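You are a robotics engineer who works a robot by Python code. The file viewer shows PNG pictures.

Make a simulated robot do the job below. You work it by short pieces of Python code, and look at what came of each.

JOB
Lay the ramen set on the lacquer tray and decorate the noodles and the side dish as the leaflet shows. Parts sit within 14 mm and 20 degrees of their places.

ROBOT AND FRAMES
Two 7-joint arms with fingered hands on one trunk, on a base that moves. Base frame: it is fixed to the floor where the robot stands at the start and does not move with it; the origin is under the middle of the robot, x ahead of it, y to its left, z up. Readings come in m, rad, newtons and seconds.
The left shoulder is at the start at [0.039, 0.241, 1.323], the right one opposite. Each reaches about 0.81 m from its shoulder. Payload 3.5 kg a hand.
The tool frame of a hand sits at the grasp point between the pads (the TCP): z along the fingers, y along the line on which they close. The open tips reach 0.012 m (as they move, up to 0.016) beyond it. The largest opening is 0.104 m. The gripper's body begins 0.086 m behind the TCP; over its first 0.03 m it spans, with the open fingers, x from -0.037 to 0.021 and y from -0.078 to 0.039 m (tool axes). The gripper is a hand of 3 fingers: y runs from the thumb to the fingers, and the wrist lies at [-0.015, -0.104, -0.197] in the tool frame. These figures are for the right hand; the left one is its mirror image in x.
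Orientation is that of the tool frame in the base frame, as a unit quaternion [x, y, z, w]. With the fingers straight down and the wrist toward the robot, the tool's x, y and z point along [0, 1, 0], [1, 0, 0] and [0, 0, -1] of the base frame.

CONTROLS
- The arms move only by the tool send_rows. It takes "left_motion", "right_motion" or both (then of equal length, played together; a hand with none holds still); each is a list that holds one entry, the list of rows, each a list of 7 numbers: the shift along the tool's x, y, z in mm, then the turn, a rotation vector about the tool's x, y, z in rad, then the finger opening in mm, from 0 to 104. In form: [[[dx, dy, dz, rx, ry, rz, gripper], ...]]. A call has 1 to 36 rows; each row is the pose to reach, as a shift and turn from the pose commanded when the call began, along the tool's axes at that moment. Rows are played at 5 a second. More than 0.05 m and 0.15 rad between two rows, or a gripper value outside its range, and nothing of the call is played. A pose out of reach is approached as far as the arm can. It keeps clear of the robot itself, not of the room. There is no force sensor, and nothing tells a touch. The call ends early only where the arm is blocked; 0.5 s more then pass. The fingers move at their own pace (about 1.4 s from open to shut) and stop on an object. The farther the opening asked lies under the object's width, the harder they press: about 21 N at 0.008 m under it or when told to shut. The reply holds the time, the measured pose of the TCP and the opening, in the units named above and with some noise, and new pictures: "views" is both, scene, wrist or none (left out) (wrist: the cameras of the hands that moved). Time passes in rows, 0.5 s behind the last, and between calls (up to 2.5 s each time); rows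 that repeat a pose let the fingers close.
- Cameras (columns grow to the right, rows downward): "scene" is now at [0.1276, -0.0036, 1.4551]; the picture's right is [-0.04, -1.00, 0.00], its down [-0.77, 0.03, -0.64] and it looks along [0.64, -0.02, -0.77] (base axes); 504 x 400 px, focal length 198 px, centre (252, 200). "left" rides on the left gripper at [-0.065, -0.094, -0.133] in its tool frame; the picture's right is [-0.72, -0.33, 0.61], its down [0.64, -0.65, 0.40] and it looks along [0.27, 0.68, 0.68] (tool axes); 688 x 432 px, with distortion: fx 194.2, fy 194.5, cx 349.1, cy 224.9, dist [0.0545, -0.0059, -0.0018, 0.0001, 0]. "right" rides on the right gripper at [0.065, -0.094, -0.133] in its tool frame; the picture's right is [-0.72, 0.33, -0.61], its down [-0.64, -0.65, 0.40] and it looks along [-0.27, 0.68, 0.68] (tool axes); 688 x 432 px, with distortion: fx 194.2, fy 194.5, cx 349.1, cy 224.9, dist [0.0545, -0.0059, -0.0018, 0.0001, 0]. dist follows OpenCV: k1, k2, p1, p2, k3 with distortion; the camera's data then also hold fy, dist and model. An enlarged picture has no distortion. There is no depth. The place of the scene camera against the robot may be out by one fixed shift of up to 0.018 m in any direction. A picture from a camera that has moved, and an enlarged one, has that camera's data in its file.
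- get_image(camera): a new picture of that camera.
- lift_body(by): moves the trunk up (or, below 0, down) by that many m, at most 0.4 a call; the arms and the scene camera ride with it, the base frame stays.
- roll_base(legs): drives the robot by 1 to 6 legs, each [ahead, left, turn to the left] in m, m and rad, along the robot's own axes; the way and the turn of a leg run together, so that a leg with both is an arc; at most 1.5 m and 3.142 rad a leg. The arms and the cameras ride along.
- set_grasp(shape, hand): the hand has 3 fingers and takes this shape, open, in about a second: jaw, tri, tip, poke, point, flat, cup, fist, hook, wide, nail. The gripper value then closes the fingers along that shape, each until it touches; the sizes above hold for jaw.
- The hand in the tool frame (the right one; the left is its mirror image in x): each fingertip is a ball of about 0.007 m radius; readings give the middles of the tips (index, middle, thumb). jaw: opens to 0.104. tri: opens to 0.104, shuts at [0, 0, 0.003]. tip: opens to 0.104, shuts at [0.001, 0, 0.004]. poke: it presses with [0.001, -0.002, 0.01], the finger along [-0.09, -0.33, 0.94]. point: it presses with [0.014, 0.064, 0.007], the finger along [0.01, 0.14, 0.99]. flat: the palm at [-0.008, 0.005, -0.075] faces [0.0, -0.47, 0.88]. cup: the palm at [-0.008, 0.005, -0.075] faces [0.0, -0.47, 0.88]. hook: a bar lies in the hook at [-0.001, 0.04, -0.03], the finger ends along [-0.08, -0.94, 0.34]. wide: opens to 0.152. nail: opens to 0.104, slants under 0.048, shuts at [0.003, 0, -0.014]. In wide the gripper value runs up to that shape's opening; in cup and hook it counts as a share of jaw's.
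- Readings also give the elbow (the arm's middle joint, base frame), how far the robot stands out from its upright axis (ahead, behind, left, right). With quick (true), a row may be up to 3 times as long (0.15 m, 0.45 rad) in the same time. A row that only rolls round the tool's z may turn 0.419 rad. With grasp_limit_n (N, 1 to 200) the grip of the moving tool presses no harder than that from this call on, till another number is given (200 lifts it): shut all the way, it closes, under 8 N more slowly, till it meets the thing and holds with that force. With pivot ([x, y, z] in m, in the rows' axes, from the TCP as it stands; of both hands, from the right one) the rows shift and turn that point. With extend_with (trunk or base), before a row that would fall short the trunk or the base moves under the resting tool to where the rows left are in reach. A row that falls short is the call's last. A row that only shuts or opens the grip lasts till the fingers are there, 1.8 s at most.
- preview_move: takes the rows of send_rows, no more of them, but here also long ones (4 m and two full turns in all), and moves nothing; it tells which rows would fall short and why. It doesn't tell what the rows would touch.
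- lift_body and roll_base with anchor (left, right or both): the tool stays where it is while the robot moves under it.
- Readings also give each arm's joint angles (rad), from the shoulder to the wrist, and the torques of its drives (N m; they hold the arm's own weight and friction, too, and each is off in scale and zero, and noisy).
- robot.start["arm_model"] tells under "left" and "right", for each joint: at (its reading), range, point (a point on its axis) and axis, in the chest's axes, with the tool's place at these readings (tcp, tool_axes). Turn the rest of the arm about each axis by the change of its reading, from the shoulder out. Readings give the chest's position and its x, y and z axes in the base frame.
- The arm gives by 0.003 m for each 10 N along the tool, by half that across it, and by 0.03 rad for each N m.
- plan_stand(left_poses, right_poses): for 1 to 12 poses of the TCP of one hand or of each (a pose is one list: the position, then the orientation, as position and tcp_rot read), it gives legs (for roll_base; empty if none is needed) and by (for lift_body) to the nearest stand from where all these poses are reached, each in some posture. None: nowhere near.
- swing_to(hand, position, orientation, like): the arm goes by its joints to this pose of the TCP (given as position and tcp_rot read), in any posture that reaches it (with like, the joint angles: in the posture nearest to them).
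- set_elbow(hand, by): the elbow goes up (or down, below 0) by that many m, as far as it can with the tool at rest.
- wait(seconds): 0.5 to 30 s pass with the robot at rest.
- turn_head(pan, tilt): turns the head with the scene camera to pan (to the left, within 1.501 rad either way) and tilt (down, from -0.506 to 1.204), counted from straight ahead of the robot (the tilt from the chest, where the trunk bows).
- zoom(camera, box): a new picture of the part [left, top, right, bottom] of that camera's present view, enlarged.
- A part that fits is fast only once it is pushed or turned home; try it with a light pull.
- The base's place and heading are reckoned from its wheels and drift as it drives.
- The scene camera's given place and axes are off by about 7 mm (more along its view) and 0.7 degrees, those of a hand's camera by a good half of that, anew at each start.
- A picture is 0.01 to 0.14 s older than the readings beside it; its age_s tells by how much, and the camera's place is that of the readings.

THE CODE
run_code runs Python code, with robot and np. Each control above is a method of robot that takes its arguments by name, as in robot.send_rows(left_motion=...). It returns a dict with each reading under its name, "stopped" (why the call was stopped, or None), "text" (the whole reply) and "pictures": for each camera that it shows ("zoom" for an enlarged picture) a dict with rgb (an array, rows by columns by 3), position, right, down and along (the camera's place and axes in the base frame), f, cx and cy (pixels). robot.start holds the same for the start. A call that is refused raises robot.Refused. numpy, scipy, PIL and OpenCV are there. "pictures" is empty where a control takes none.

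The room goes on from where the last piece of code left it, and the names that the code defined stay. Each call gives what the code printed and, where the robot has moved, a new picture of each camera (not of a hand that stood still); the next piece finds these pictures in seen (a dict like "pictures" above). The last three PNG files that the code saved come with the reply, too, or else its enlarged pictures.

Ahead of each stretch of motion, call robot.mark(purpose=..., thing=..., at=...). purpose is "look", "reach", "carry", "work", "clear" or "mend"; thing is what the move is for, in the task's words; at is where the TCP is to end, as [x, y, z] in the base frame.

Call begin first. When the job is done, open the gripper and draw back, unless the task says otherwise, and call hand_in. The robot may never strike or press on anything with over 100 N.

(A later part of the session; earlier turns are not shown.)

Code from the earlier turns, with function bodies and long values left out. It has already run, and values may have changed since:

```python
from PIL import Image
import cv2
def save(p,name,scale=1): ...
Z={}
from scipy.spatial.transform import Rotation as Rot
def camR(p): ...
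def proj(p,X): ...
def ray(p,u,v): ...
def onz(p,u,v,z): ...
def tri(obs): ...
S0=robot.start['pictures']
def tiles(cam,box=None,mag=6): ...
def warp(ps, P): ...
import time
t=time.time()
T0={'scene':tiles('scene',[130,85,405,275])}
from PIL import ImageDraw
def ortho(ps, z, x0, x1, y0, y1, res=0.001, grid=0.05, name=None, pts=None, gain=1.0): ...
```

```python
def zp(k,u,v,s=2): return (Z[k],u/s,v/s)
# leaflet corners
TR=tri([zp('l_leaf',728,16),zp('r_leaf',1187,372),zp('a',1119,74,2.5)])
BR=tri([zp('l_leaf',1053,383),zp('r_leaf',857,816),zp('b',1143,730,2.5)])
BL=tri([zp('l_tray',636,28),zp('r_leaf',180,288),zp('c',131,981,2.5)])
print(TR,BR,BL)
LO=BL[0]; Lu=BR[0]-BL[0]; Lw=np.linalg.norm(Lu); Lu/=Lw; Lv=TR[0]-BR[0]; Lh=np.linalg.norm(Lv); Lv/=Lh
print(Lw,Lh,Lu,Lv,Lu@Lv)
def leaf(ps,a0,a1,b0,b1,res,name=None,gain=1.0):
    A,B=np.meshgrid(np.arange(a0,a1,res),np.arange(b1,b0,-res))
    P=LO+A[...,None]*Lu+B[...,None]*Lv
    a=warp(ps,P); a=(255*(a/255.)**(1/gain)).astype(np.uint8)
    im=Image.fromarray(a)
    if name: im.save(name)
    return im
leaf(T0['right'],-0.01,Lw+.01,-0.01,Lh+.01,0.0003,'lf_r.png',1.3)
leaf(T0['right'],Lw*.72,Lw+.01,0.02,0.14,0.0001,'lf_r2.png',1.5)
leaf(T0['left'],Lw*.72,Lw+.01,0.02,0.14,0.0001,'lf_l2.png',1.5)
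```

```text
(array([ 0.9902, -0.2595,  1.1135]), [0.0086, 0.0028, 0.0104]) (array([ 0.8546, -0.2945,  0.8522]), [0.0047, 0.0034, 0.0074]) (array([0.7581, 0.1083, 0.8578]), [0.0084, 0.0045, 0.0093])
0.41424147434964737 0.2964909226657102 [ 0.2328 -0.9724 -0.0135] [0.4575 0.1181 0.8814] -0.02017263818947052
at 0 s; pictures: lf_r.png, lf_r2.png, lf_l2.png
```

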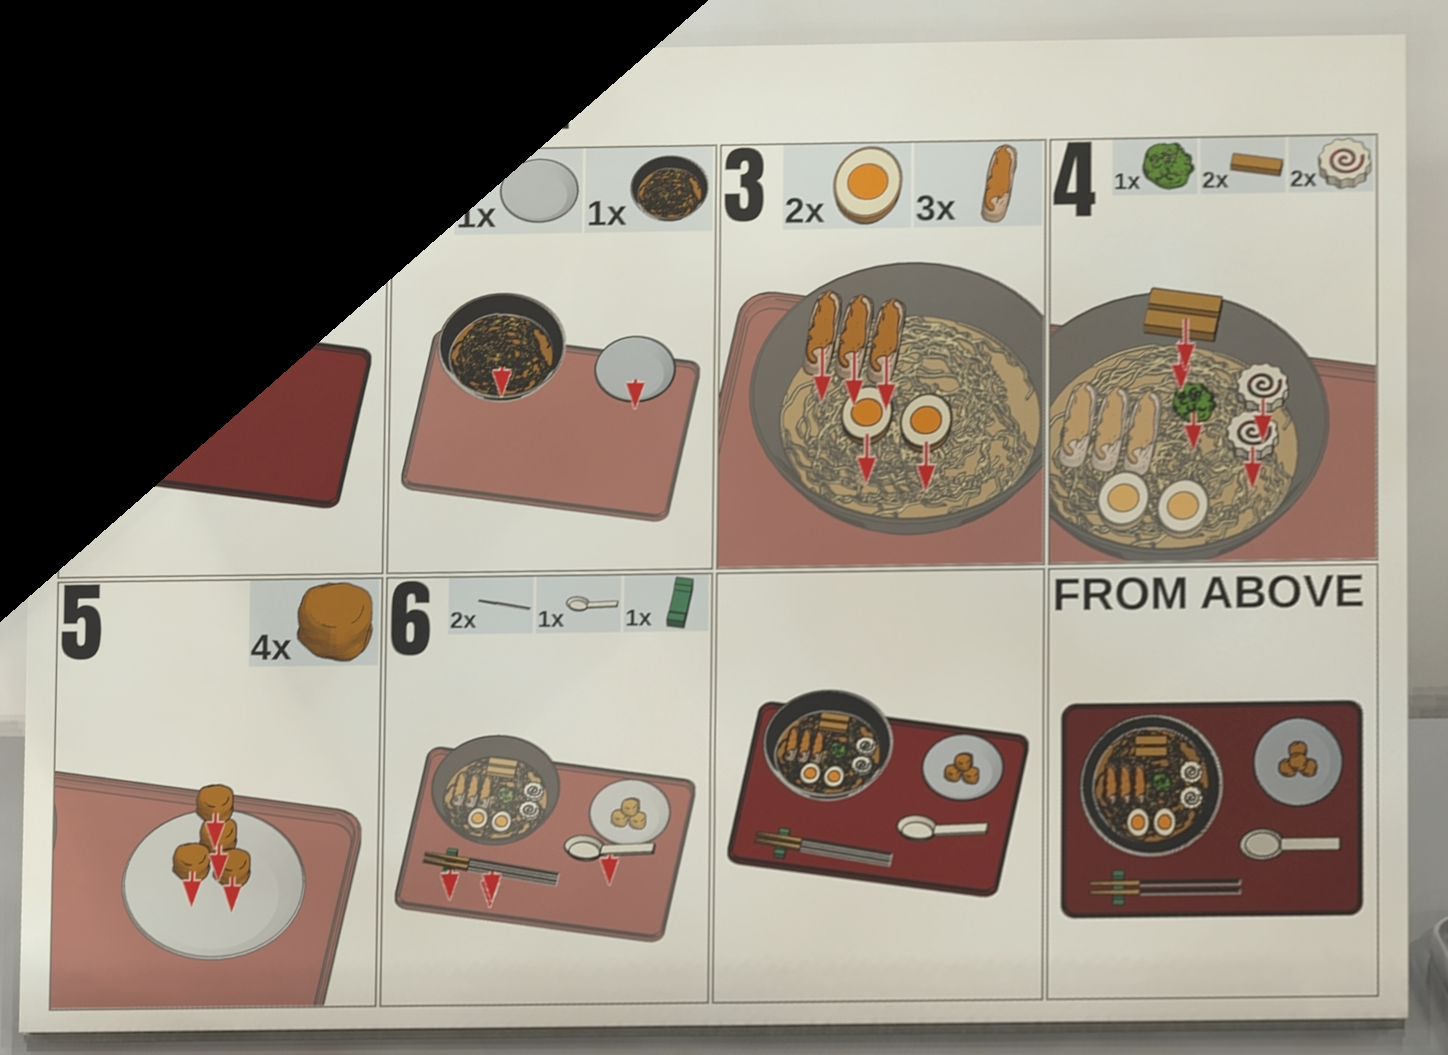

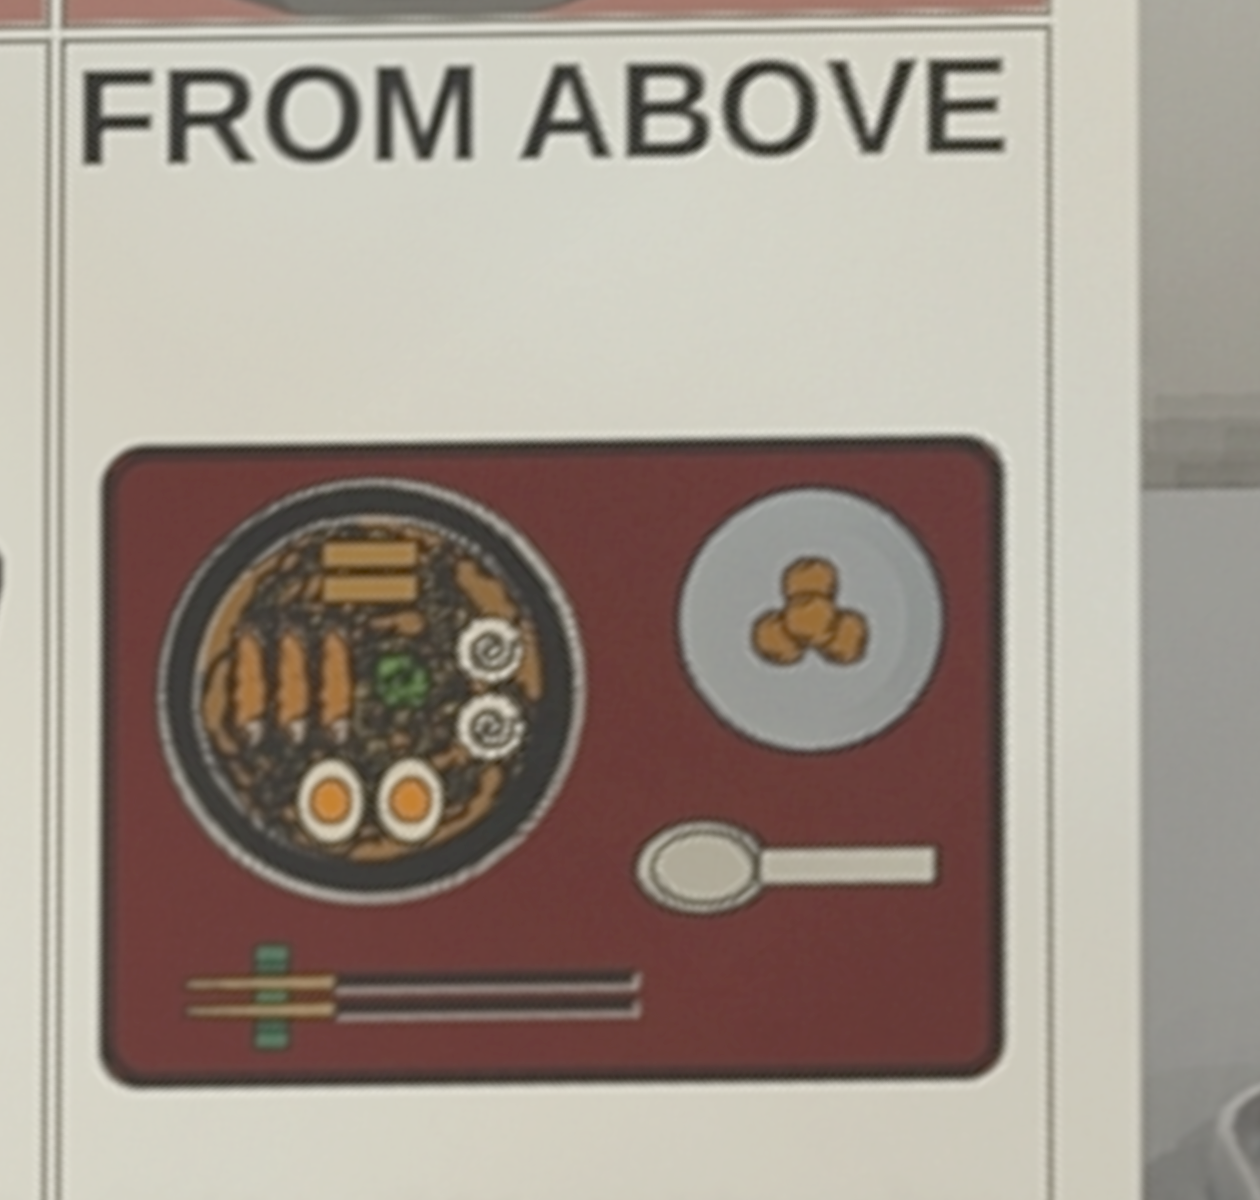

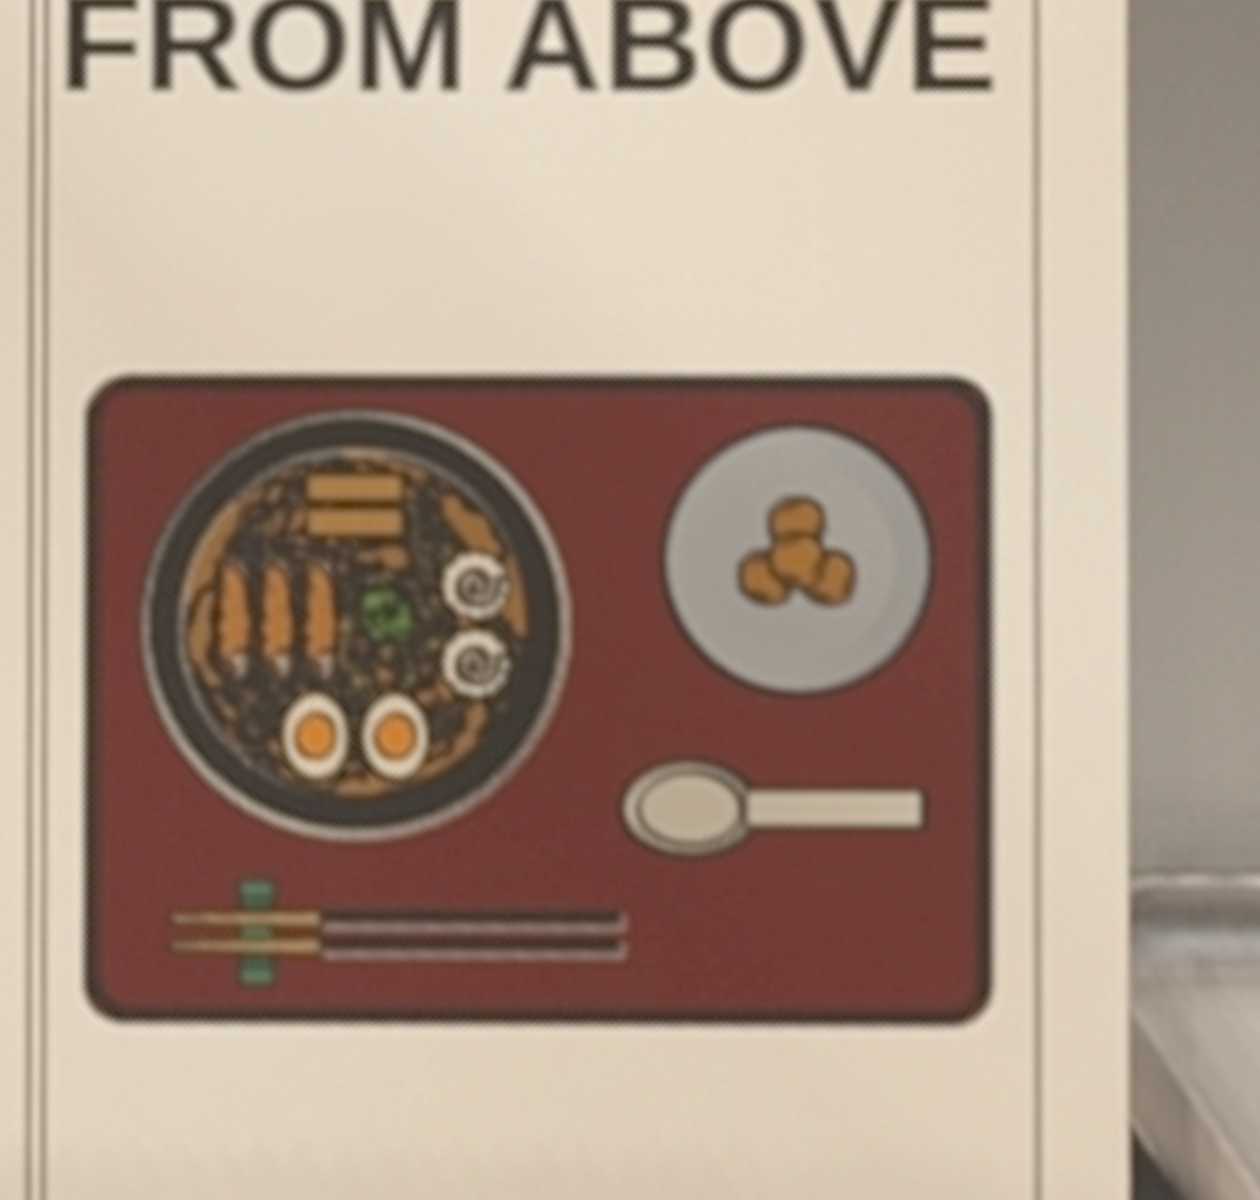

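```python
def view(ps,target,size,n=900,name=None,gain=1.0,up=(0,0,1),m=None):
    # virtual camera at the same place, looking at target, width 'size' m at the target
    if isinstance(ps,dict): ps=[ps]
    o=np.asarray(ps[0]['position'],float); a=np.asarray(target,float)-o; D=np.linalg.norm(a); a/=D
    r=np.cross(a,up); r/=np.linalg.norm(r); d=np.cross(a,r); f=n*D/size; m=m or n
    U,V=np.meshgrid(np.arange(n)+.5-n/2,np.arange(m)+.5-m/2)
    P=o+a+U[...,None]/f*r+V[...,None]/f*d
    im=warp(ps,P); im=(255*(im/255.)**(1/gain)).astype(np.uint8)
    p=dict(position=o,right=r,down=d,along=a,f=f,cx=n/2,cy=m/2,rgb=im)
    if name: Image.fromarray(im).save(name)
    return p
V={}
V['s_bowl']=view(T0['scene'],[0.62,0.25,0.88],0.36,1100,'a.png',1.4)
V['s_top']=view(T0['scene'],[0.77,-0.48,0.86],0.36,1300,'b.png',1.4,m=900)
V['l_top']=view(T0['left'],[0.77,-0.48,0.86],0.36,1300,'c.png',1.4,m=900)
```

```text
at 0 s; pictures: a.png, b.png, c.png
```

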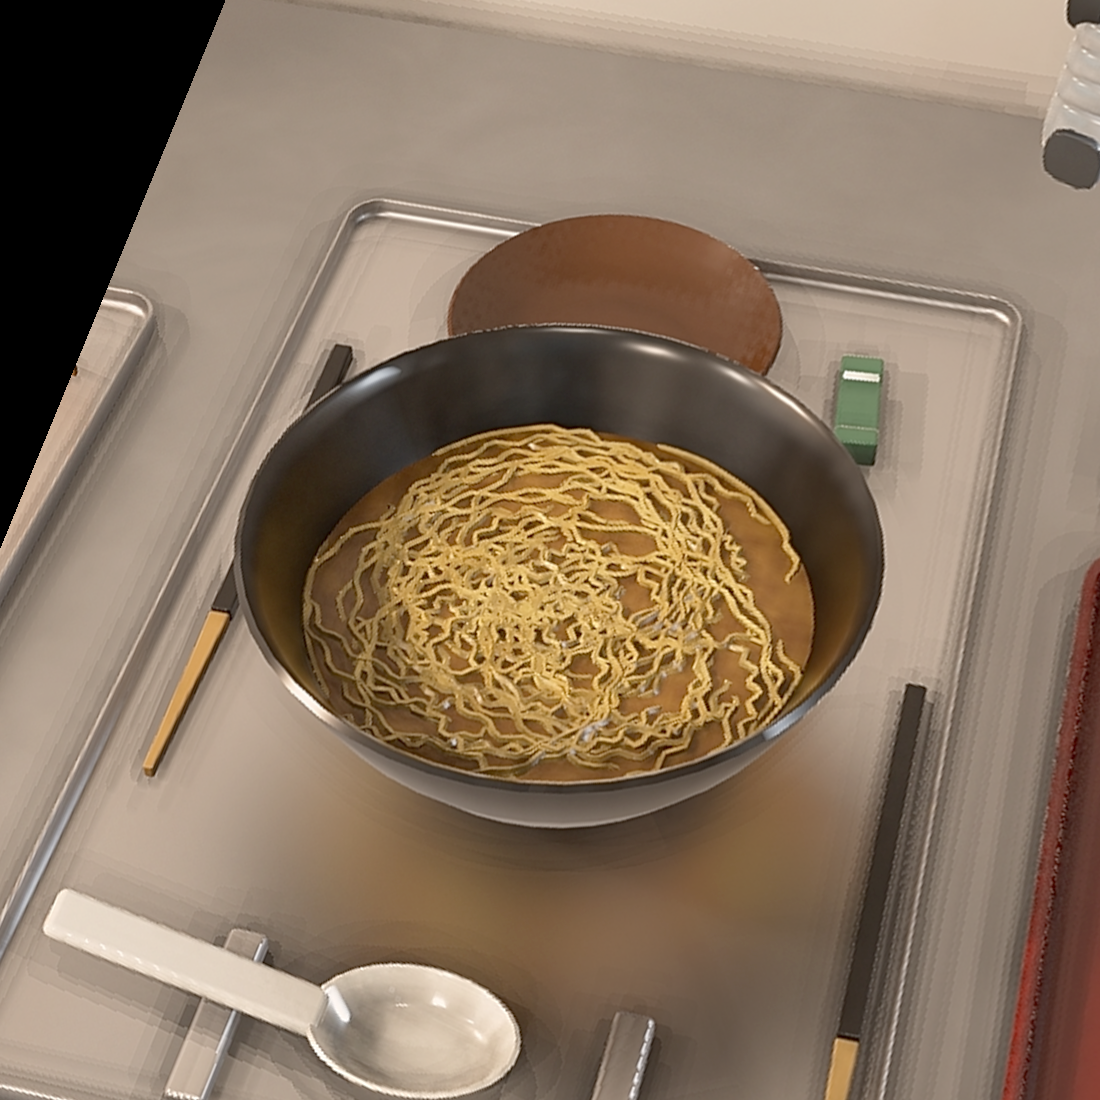

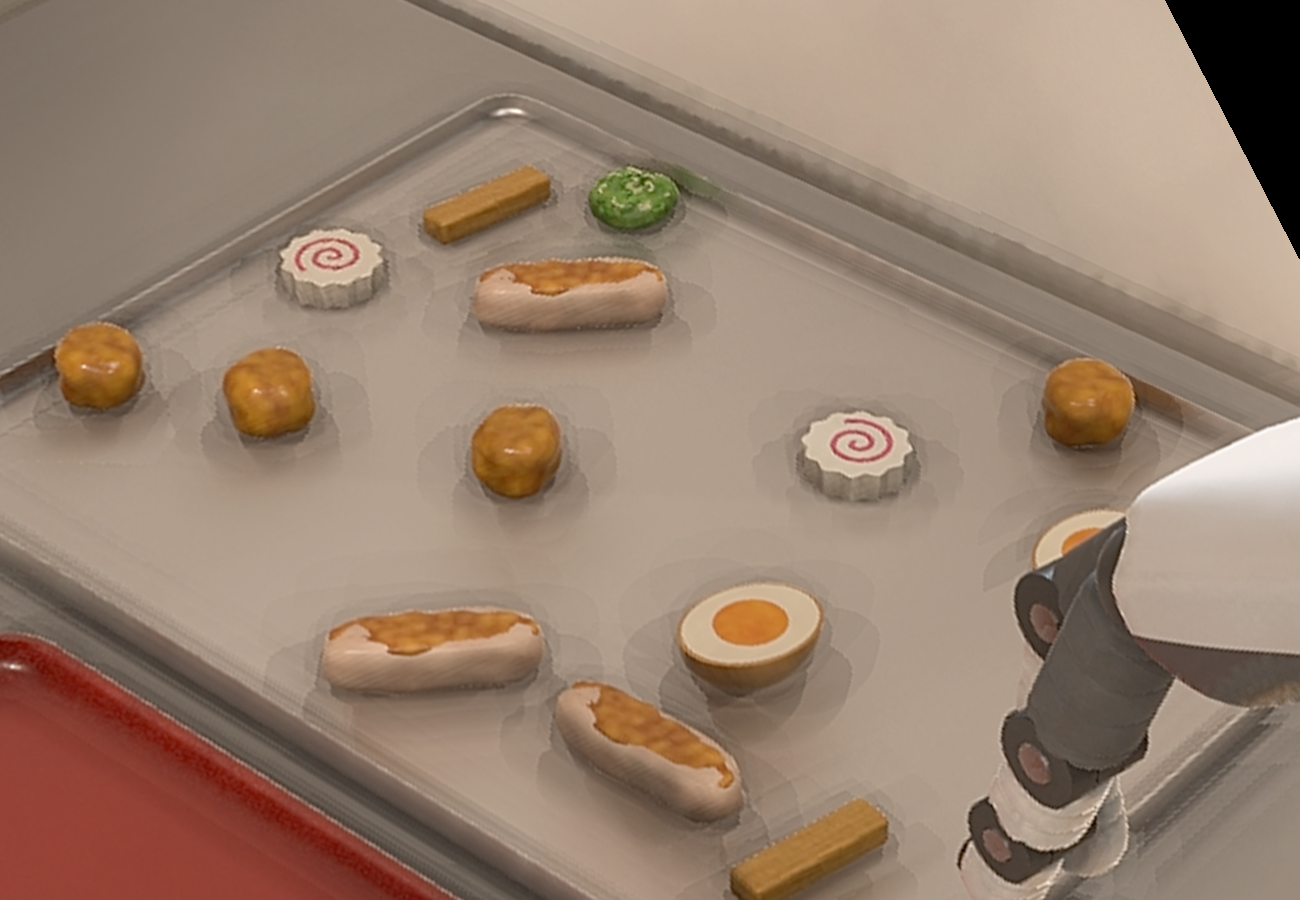

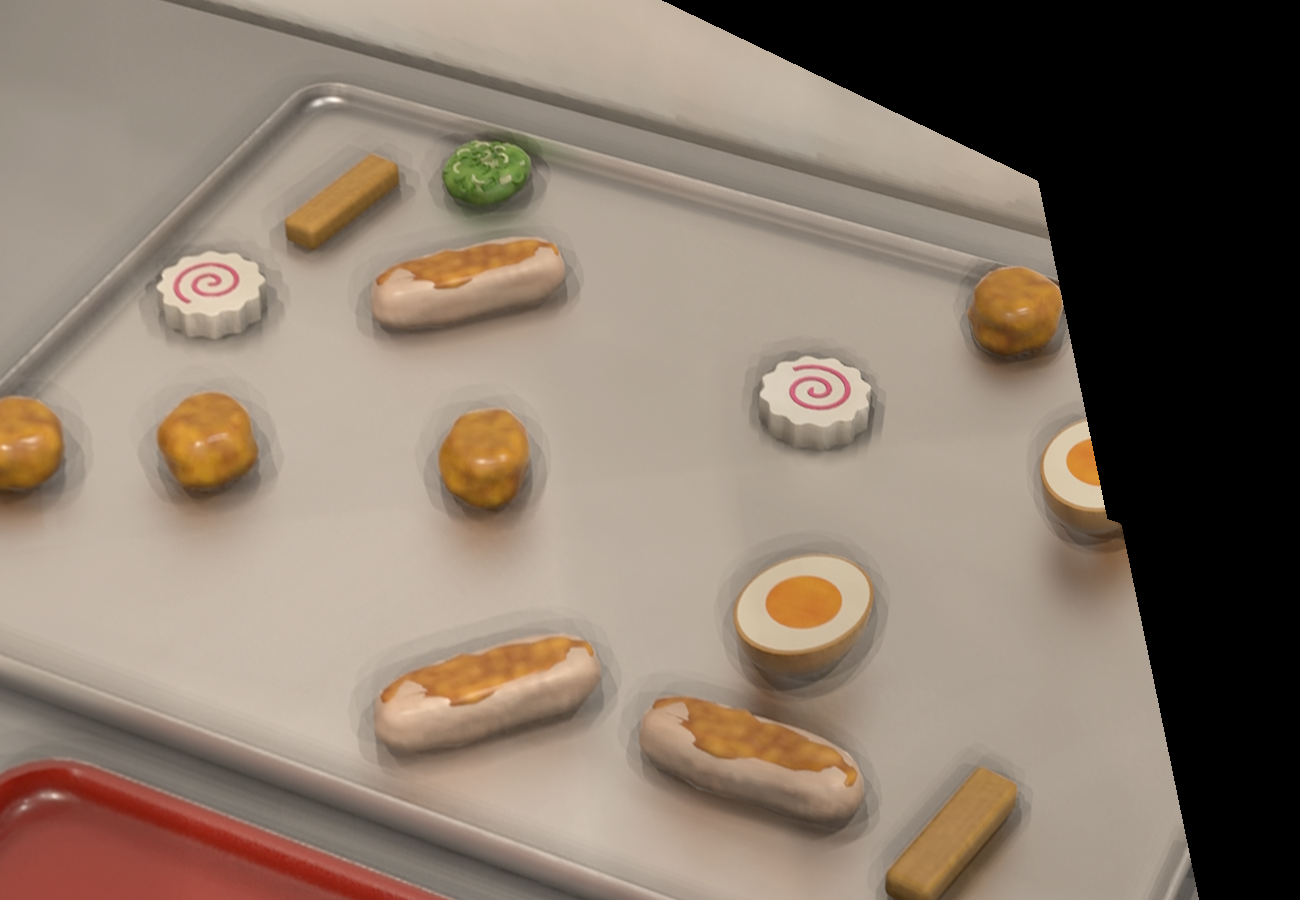

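```python
for c in ['left','right','scene']:
    print(c,np.array([p['position'] for p in T0[c]]).std(0),np.array([p['along'] for p in T0[c]]).std(0))
r=robot.get_image(camera='right'); print(r.keys()); print(r['text']); print({k:v for k,v in r['pictures']['right'].items() if k!='rgb'})
def quat(yaw,tilt=0.,tdir=None):
    # tool pointing down, tool y at heading 'yaw' (rad from +x); tilt: z leans toward tool +y
    R=Rot.from_euler('z',yaw)*Rot.from_matrix(np.array([[0,1,0],[1,0,0],[0,0,-1.]]).T)
    return R*Rot.from_rotvec([-tilt,0,0])
def pose(p,R): return [float(x) for x in list(p)+list(R.as_quat())]
th=np.radians(13)
print(quat(0).as_quat(), quat(0,0.3).as_matrix())
U=np.array([np.sin(th),-np.cos(th),0]); Vv=np.array([np.cos(th),np.sin(th),0]); C=np.array([0.628,-0.122,0])
def tw(u,v,z): return C+u*U+v*Vv+np.array([0,0,z])
r=robot.plan_stand(left_poses=[pose(tw(-0.457,0.04,0.92),quat(th-np.pi/2,0.3)),pose(tw(-0.185,0.034,0.92),quat(th-np.pi/2,0.3))],right_poses=[pose(tw(-0.257,0.04,0.92),quat(th+np.pi/2,0.3)),pose(tw(0.015,0.034,0.92),quat(th+np.pi/2,0.3))])
print(r['text'])
r=robot.plan_stand(right_poses=[pose([0.9,-0.52,0.86],quat(0)),pose([0.88,-0.55,0.86],quat(0)),pose(tw(-0.14,0.034,0.9),quat(th))])
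print(r['text'])
```

```text
left [0. 0. 0.] [0. 0. 0.]
right [0. 0. 0.] [0. 0. 0.]
scene [0. 0. 0.] [0. 0. 0.]
dict_keys(['stopped', 'text', 'taken', 'pictures'])
taken
{'position': array([ 0.2701, -0.2288,  1.2137]), 'right': array([ 0.3253, -0.7197,  0.6134]), 'down': array([-0.6538, -0.6398, -0.4039]), 'along': array([ 0.6832, -0.2696, -0.6787]), 'f': 194.2, 'cx': 349.1, 'cy': 224.9, 'fy': 194.5, 'dist': array([ 0.0545, -0.0059, -0.0018,  0.0001,  0.    ]), 'model': 'radial', 'age_s': 0.1}
[0.7071 0.7071 0.     0.    ] [[ 0.      0.9553  0.2955]
 [ 1.      0.      0.    ]
 [ 0.      0.2955 -0.9553]]
legs: [[0.075, 0.0, 0.0], [0.0, 0.0, 0.262]]
by: -0.3
legs: [[0.15, -0.225, 0.0], [0.0, 0.0, 0.524]]
by: -0.4
at 0 s; pictures: scene
```

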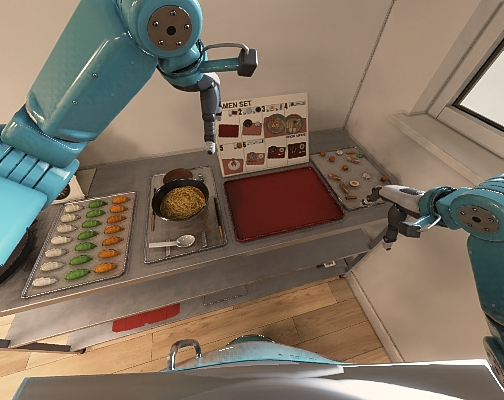

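```python
AM=robot.start['arm_model']
def fk(hand,q,pts=False):
    m=AM[hand]; R=np.eye(3); t=np.zeros(3); P=[];A=[]
    for i in range(7):
        a=np.array(m['axis'][i],float); a/=np.linalg.norm(a); p=np.array(m['point'][i],float)
        P.append(R@p+t); A.append(R@a)
        Ri=Rot.from_rotvec(a*(q[i]-m['at'][i])).as_matrix()
        t=t+R@(p-Ri@p); R=R@Ri
    tcp=R@np.array(m['tcp'])+t; Rt=R@np.array(m['tool_axes']).T
    return (tcp,Rt,np.array(P),np.array(A)) if pts else (tcp,Rt)
def ik(hand,p,R,q0,chest,iters=60):
    cp,cR=chest; pc=cR.T@(np.asarray(p)-cp); Rc=cR.T@R.as_matrix()
    lo,hi=np.array(AM[hand]['range']).T; q=np.array(q0,float)
    for it in range(iters):
        t,Rt,P,A=fk(hand,q,True)
        e=np.r_[pc-t,0.3*Rot.from_matrix(Rc@Rt.T).as_rotvec()]
        if np.linalg.norm(e)<2e-4: break
        J=np.r_[np.cross(A,t-P).T,0.3*A.T]
        free=np.ones(7)
        for k in range(3):
            Jf=J*free; dq=Jf.T@np.linalg.solve(Jf@Jf.T+1e-4*np.eye(6),e)
            bad=((q+dq>hi-.03)&(dq>0)&(q>hi-.04))|((q+dq<lo+.03)&(dq<0)&(q<lo+.04))
            if not (bad&(free>0)).any(): break
            free[bad]=0
        dq*=min(1,0.4/np.abs(dq).max()); q=np.clip(q+dq,lo+.03,hi-.03)
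    return q,np.linalg.norm(e),(cR@P.T).T+cp
def chest_of(r): return np.array(r['chest position']),np.array(r['chest axes']).T
ch=chest_of(robot.start)
for h in ['left','right']:
    t,Rt,P,A=fk(h,robot.start[h+'_joint angles'],True); print(h,ch[1]@t+ch[0],robot.start[h+'_position']); print((ch[1]@P.T).T+ch[0])
    print(np.linalg.norm(P[3]-P[1]),np.linalg.norm(P[5]-P[3]))
Zb={}
Zb['s']=robot.zoom(camera='scene',box=[100,230,380,400])['pictures']['zoom']; save(Zb['s'],'a.png',2)
Zb['r']=robot.zoom(camera='right',box=[0,160,400,432])['pictures']['zoom']; save(Zb['r'],'b.png',2)
Zb['s2']=robot.zoom(camera='scene',box=[300,0,504,260])['pictures']['zoom']; save(Zb['s2'],'c.png',2)
```

```text
left [0.4823 0.072  1.2549] [0.4829, 0.0698, 1.2554]
[[0.0387 0.1739 1.3226]
 [0.0387 0.2409 1.3226]
 [0.1237 0.2685 1.3082]
 [0.3318 0.3109 1.2907]
 [0.3659 0.2407 1.3425]
 [0.3777 0.0868 1.4522]
 [0.4108 0.0869 1.4082]]
0.3029995707026698 0.2799245255921875
right [ 0.366  -0.2941  1.0808] [0.3666, -0.2945, 1.0816]
[[ 0.0387 -0.1731  1.3226]
 [ 0.0387 -0.2401  1.3226]
 [ 0.0463 -0.2937  1.2501]
 [ 0.0924 -0.4205  1.0851]
 [ 0.1631 -0.3926  1.1399]
 [ 0.2617 -0.3092  1.2782]
 [ 0.2948 -0.3092  1.2342]]
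0.30298559297231364 0.2798307723335819
at 0 s; pictures: a.png, b.png, c.png
```

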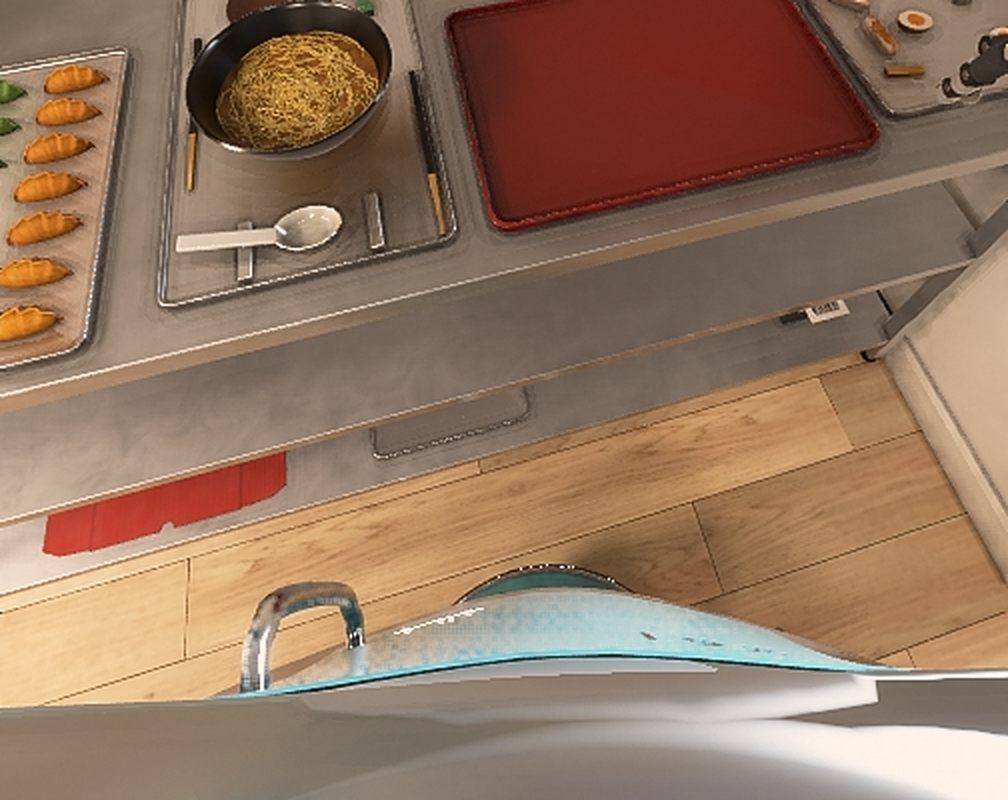

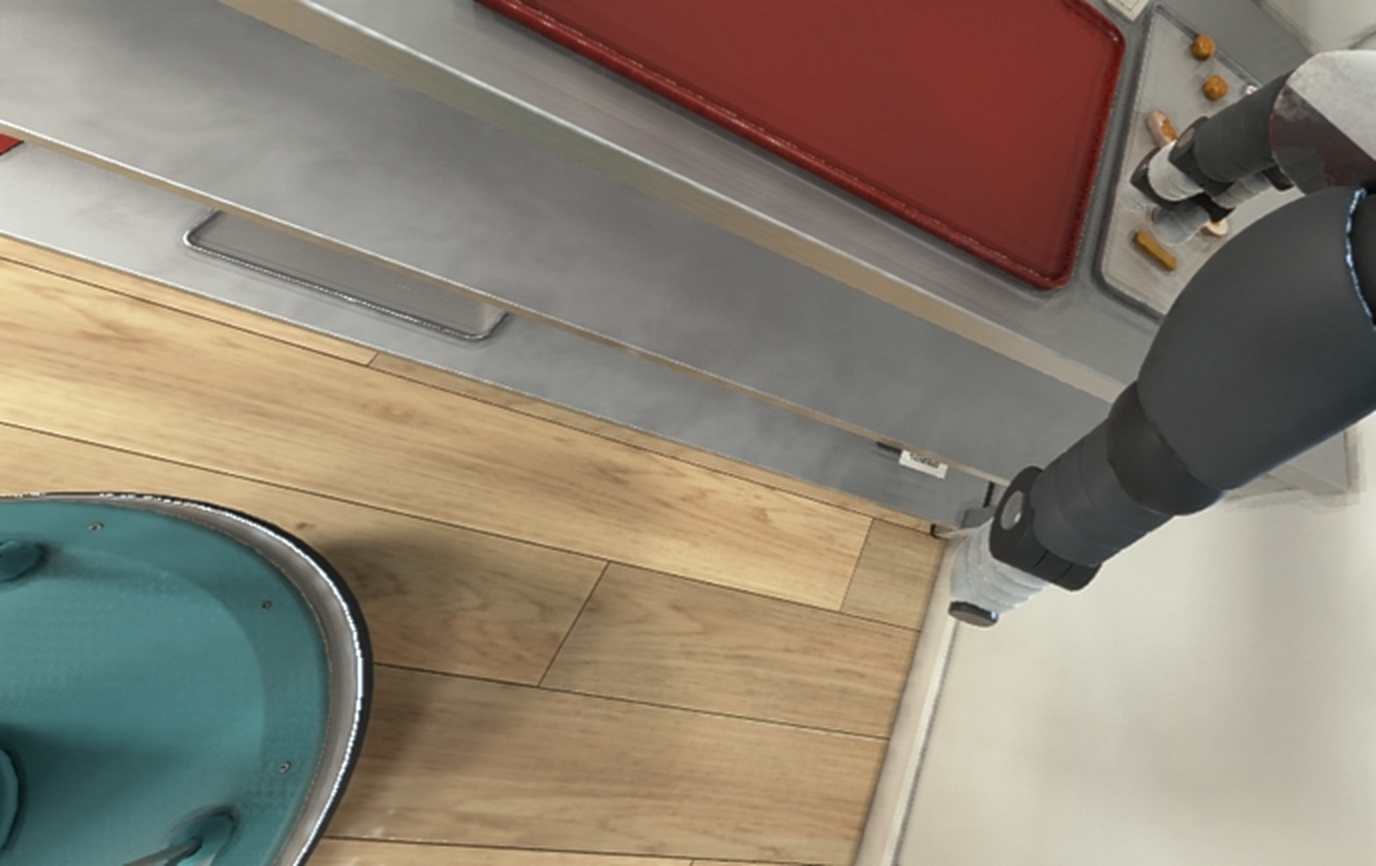

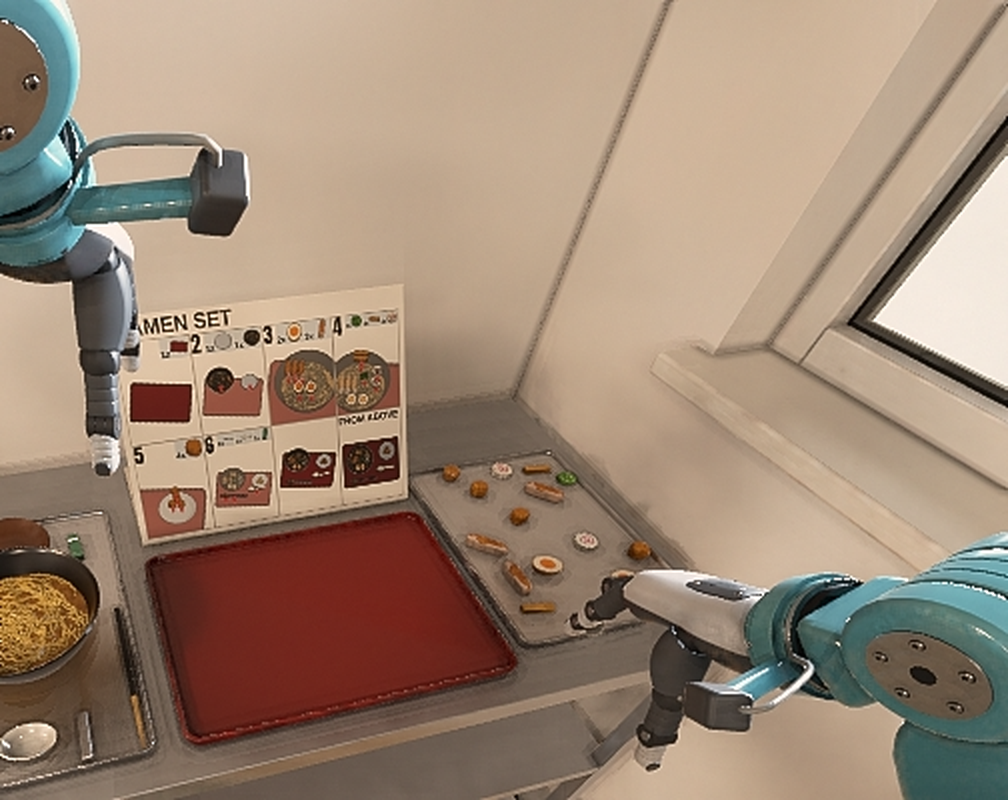

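```python
def wt(X): X=np.asarray(X); return np.array([(X-C)@U,(X-C)@Vv,X[...,2]]).T
o=S0['left']['position']; d=np.array([0.322,0.005,0.85])-o
for z in [0.1,0.15,0.2,0.25,0.3,0.35,0.4]:
    print(z,onz(Zb['s'],545/2,563/2,z),o+d*(z-o[2])/d[2])
print('table edge',wt(onz(Zb['s'],500/2,270/2,0.85)),wt(onz(Zb['s'],1000/2,157/2,0.85)))
print('foot',wt(onz(Zb['s'],868/2,360/2,0.0)),wt(onz(Zb['r'],935/2,535/2,0.0)))
print('wall on table',wt(onz(Zb['s2'],517/2,396/2,0.85)),wt(onz(Zb['s2'],700/2,575/2,0.85)))
print('floor wall',wt(onz(Zb['r'],860/2,860/2,0.0)),wt(onz(Zb['r'],940/2,545/2,0.0)))
for z in [1.0,1.05,1.1,1.15]: print('sill',wt(onz(Zb['s2'],657/2,355/2,z)),wt(onz(Zb['s2'],950/2,548/2,z)))
print('base',wt([0,0,0]))
```

```text
0.1 [ 0.2553 -0.005   0.1   ] [0.2289 0.0011 0.1   ]
0.15 [ 0.2506 -0.005   0.15  ] [0.2351 0.0014 0.15  ]
0.2 [ 0.2459 -0.0049  0.2   ] [0.2413 0.0016 0.2   ]
0.25 [ 0.2412 -0.0049  0.25  ] [0.2475 0.0019 0.25  ]
0.3 [ 0.2365 -0.0048  0.3   ] [0.2537 0.0021 0.3   ]
0.35 [ 0.2317 -0.0048  0.35  ] [0.2599 0.0024 0.35  ]
0.4 [ 0.227  -0.0047  0.4   ] [0.2661 0.0027 0.4   ]
table edge [-0.1966 -0.1823  0.85  ] [ 0.3193 -0.1961  0.85  ]
foot [ 0.5166 -0.1708  0.    ] [ 0.5223 -0.179   0.    ]
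wall on table [0.5452 0.3902 0.85  ] [ 0.5382 -0.0764  0.85  ]
floor wall [ 0.5561 -0.5949  0.    ] [ 0.537  -0.1918  0.    ]
sill [0.6194 0.2252 1.    ] [ 0.6354 -0.2085  1.    ]
sill [0.5263 0.1498 1.05  ] [ 0.5405 -0.2362  1.05  ]
sill [0.4332 0.0745 1.1   ] [ 0.4457 -0.264   1.1   ]
sill [ 0.3401 -0.0009  1.15  ] [ 0.3508 -0.2917  1.15  ]
base [-0.2601 -0.5845  0.    ]
at 0 s; pictures: none, as the robot has not moved
```

```python
LOG=[]
def rec(r,show=True):
    global LAST
    LAST=r; LOG.append({k:v for k,v in r.items() if k!='pictures'})
    if show: print(r['text'])
    return r
rec(robot.start,False)
robot.mark(purpose='reach',thing='bowl of noodles',at=[0.56,0.33,0.93])
r=rec(robot.lift_body(by=-0.16))
```

```text
time_s: 2.6
left_position: [0.4825, 0.0718, 1.0959]
left_tcp_rot: [0.707, 0.707, 0.002, 0.001]
left_width: 0.1038
left_shape: jaw
left_fingertips: [[-0.006, 0.057, 0.0031], [0.0109, 0.0587, 0.0044], [-0.0005, -0.0586, 0.0012]]
left_joint angles: [1.651, 0.379, -1.019, 2.005, 1.004, -2.011, 1.304]
left_joint torques: [12.11, 1.09, 5.44, -0.57, -0.53, 0.25, -0.06]
left_elbow: [0.3688, 0.3293, 1.1517]
right_position: [0.3763, -0.2948, 0.8881]
right_tcp_rot: [0.706, 0.707, -0.035, -0.036]
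right_width: 0.1035
right_shape: jaw
right_fingertips: [[0.0056, 0.0579, 0.0035], [-0.0104, 0.059, 0.0048], [0.0005, -0.0592, 0.0012]]
right_joint angles: [0.143, 0.691, 0.059, 2.508, 0.627, -1.799, 0.525]
right_joint torques: [4.65, 6.45, 3.04, 2.63, -0.13, 0.52, 0.05]
right_elbow: [0.102, -0.4347, 0.9305]
trunk travel left (down, up): [-0.258, 0.496]
robot x, y, heading: [0.0002, -0.0023, -0.003]
stands out: [0.559, 0.24, 0.398, 0.509]
chest position: [0.0581, -0.0001, 1.1662]
chest axes: [[0.9868, 0.0, -0.1616], [0.0, 1.0, 0.0], [0.1616, 0.0, 0.9868]]
head pan, tilt: [-0.038, 0.88]
the right hand was carried 0.011 m aside
at 3 s; pictures: scene, right, left
```

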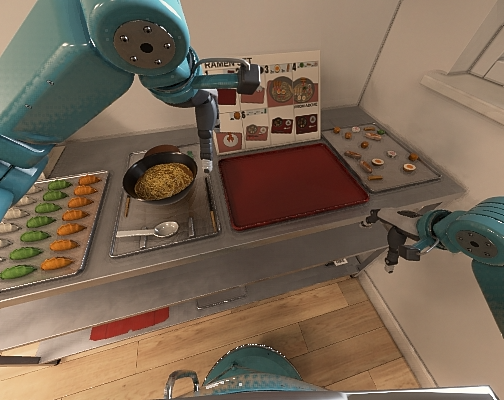

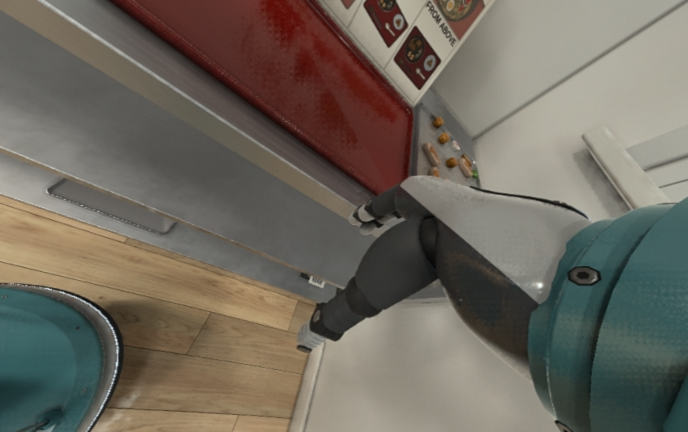

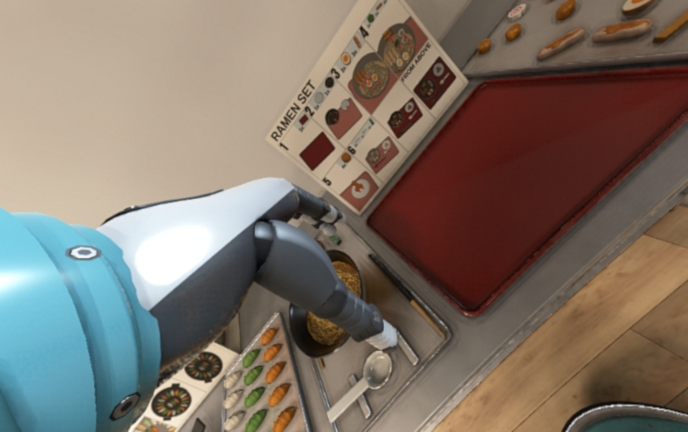

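```python
VIEWS=[]
def addview(cam,tl,stand,r):
    VIEWS.append(dict(cam=cam,tiles=tl,stand=stand,r={k:v for k,v in r.items() if k!='pictures'},obs=[],lf=None)); return len(VIEWS)-1
for c in ['scene','left','right']: addview(c,T0[c],0,robot.start)
T1={'scene':tiles('scene',[105,45,445,245]),'left':tiles('left',[260,0,688,432]),'right':tiles('right',[0,0,510,200])}
for c in ['scene','left','right']: addview(c,T1[c],0,r)
for i in [1,2,4,5]:
    v=VIEWS[i];h=v['cam'];p=v['tiles'][0];R=Rot.from_quat(v['r'][h+'_tcp_rot']).as_matrix()
    print(h,R.T@(p['position']-np.array(v['r'][h+'_position'])),(camR(p)@R).ravel())
for i in [0,3]:
    v=VIEWS[i];p=v['tiles'][0];cp,R=chest_of(v['r'])
    print(R.T@(p['position']-cp),(camR(p)@R).ravel())
leaf(T1['left'],-0.01,Lw+.01,-0.01,Lh+.01,0.0003,'a.png',1.3)
ortho(T1['scene'],0.85,0.30,0.98,-0.72,0.52,res=0.0008,name='b.png',gain=1.2)
view(T1['left'],[0.62,0.25,0.88],0.36,1100,'c.png',1.4);
```

```text
left [-0.0622 -0.094  -0.1319] [-0.7175 -0.3271  0.615   0.6421 -0.6528  0.402   0.2701  0.6833  0.6784]
right [ 0.0657 -0.0965 -0.1321] [-0.7197  0.3253 -0.6134 -0.6398 -0.6538  0.4039 -0.2696  0.6832  0.6787]
left [-0.0644 -0.0937 -0.1326] [-0.7188 -0.3261  0.614   0.6408 -0.6533  0.4031  0.2697  0.6832  0.6785]
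right [ 0.066  -0.0941 -0.1321] [-0.7191  0.3268 -0.6132 -0.6405 -0.654   0.4025 -0.2694  0.6823  0.6796]
[ 0.1019 -0.004   0.137 ] [-0.0378 -0.9993 -0.002  -0.7358  0.0292 -0.6765  0.6761 -0.0242 -0.7365]
[ 0.0979 -0.0035  0.1461] [-0.0375 -0.9993 -0.0061 -0.6573  0.0293 -0.753   0.7526 -0.0242 -0.658 ]
at 3 s; pictures: a.png, b.png, c.png
```

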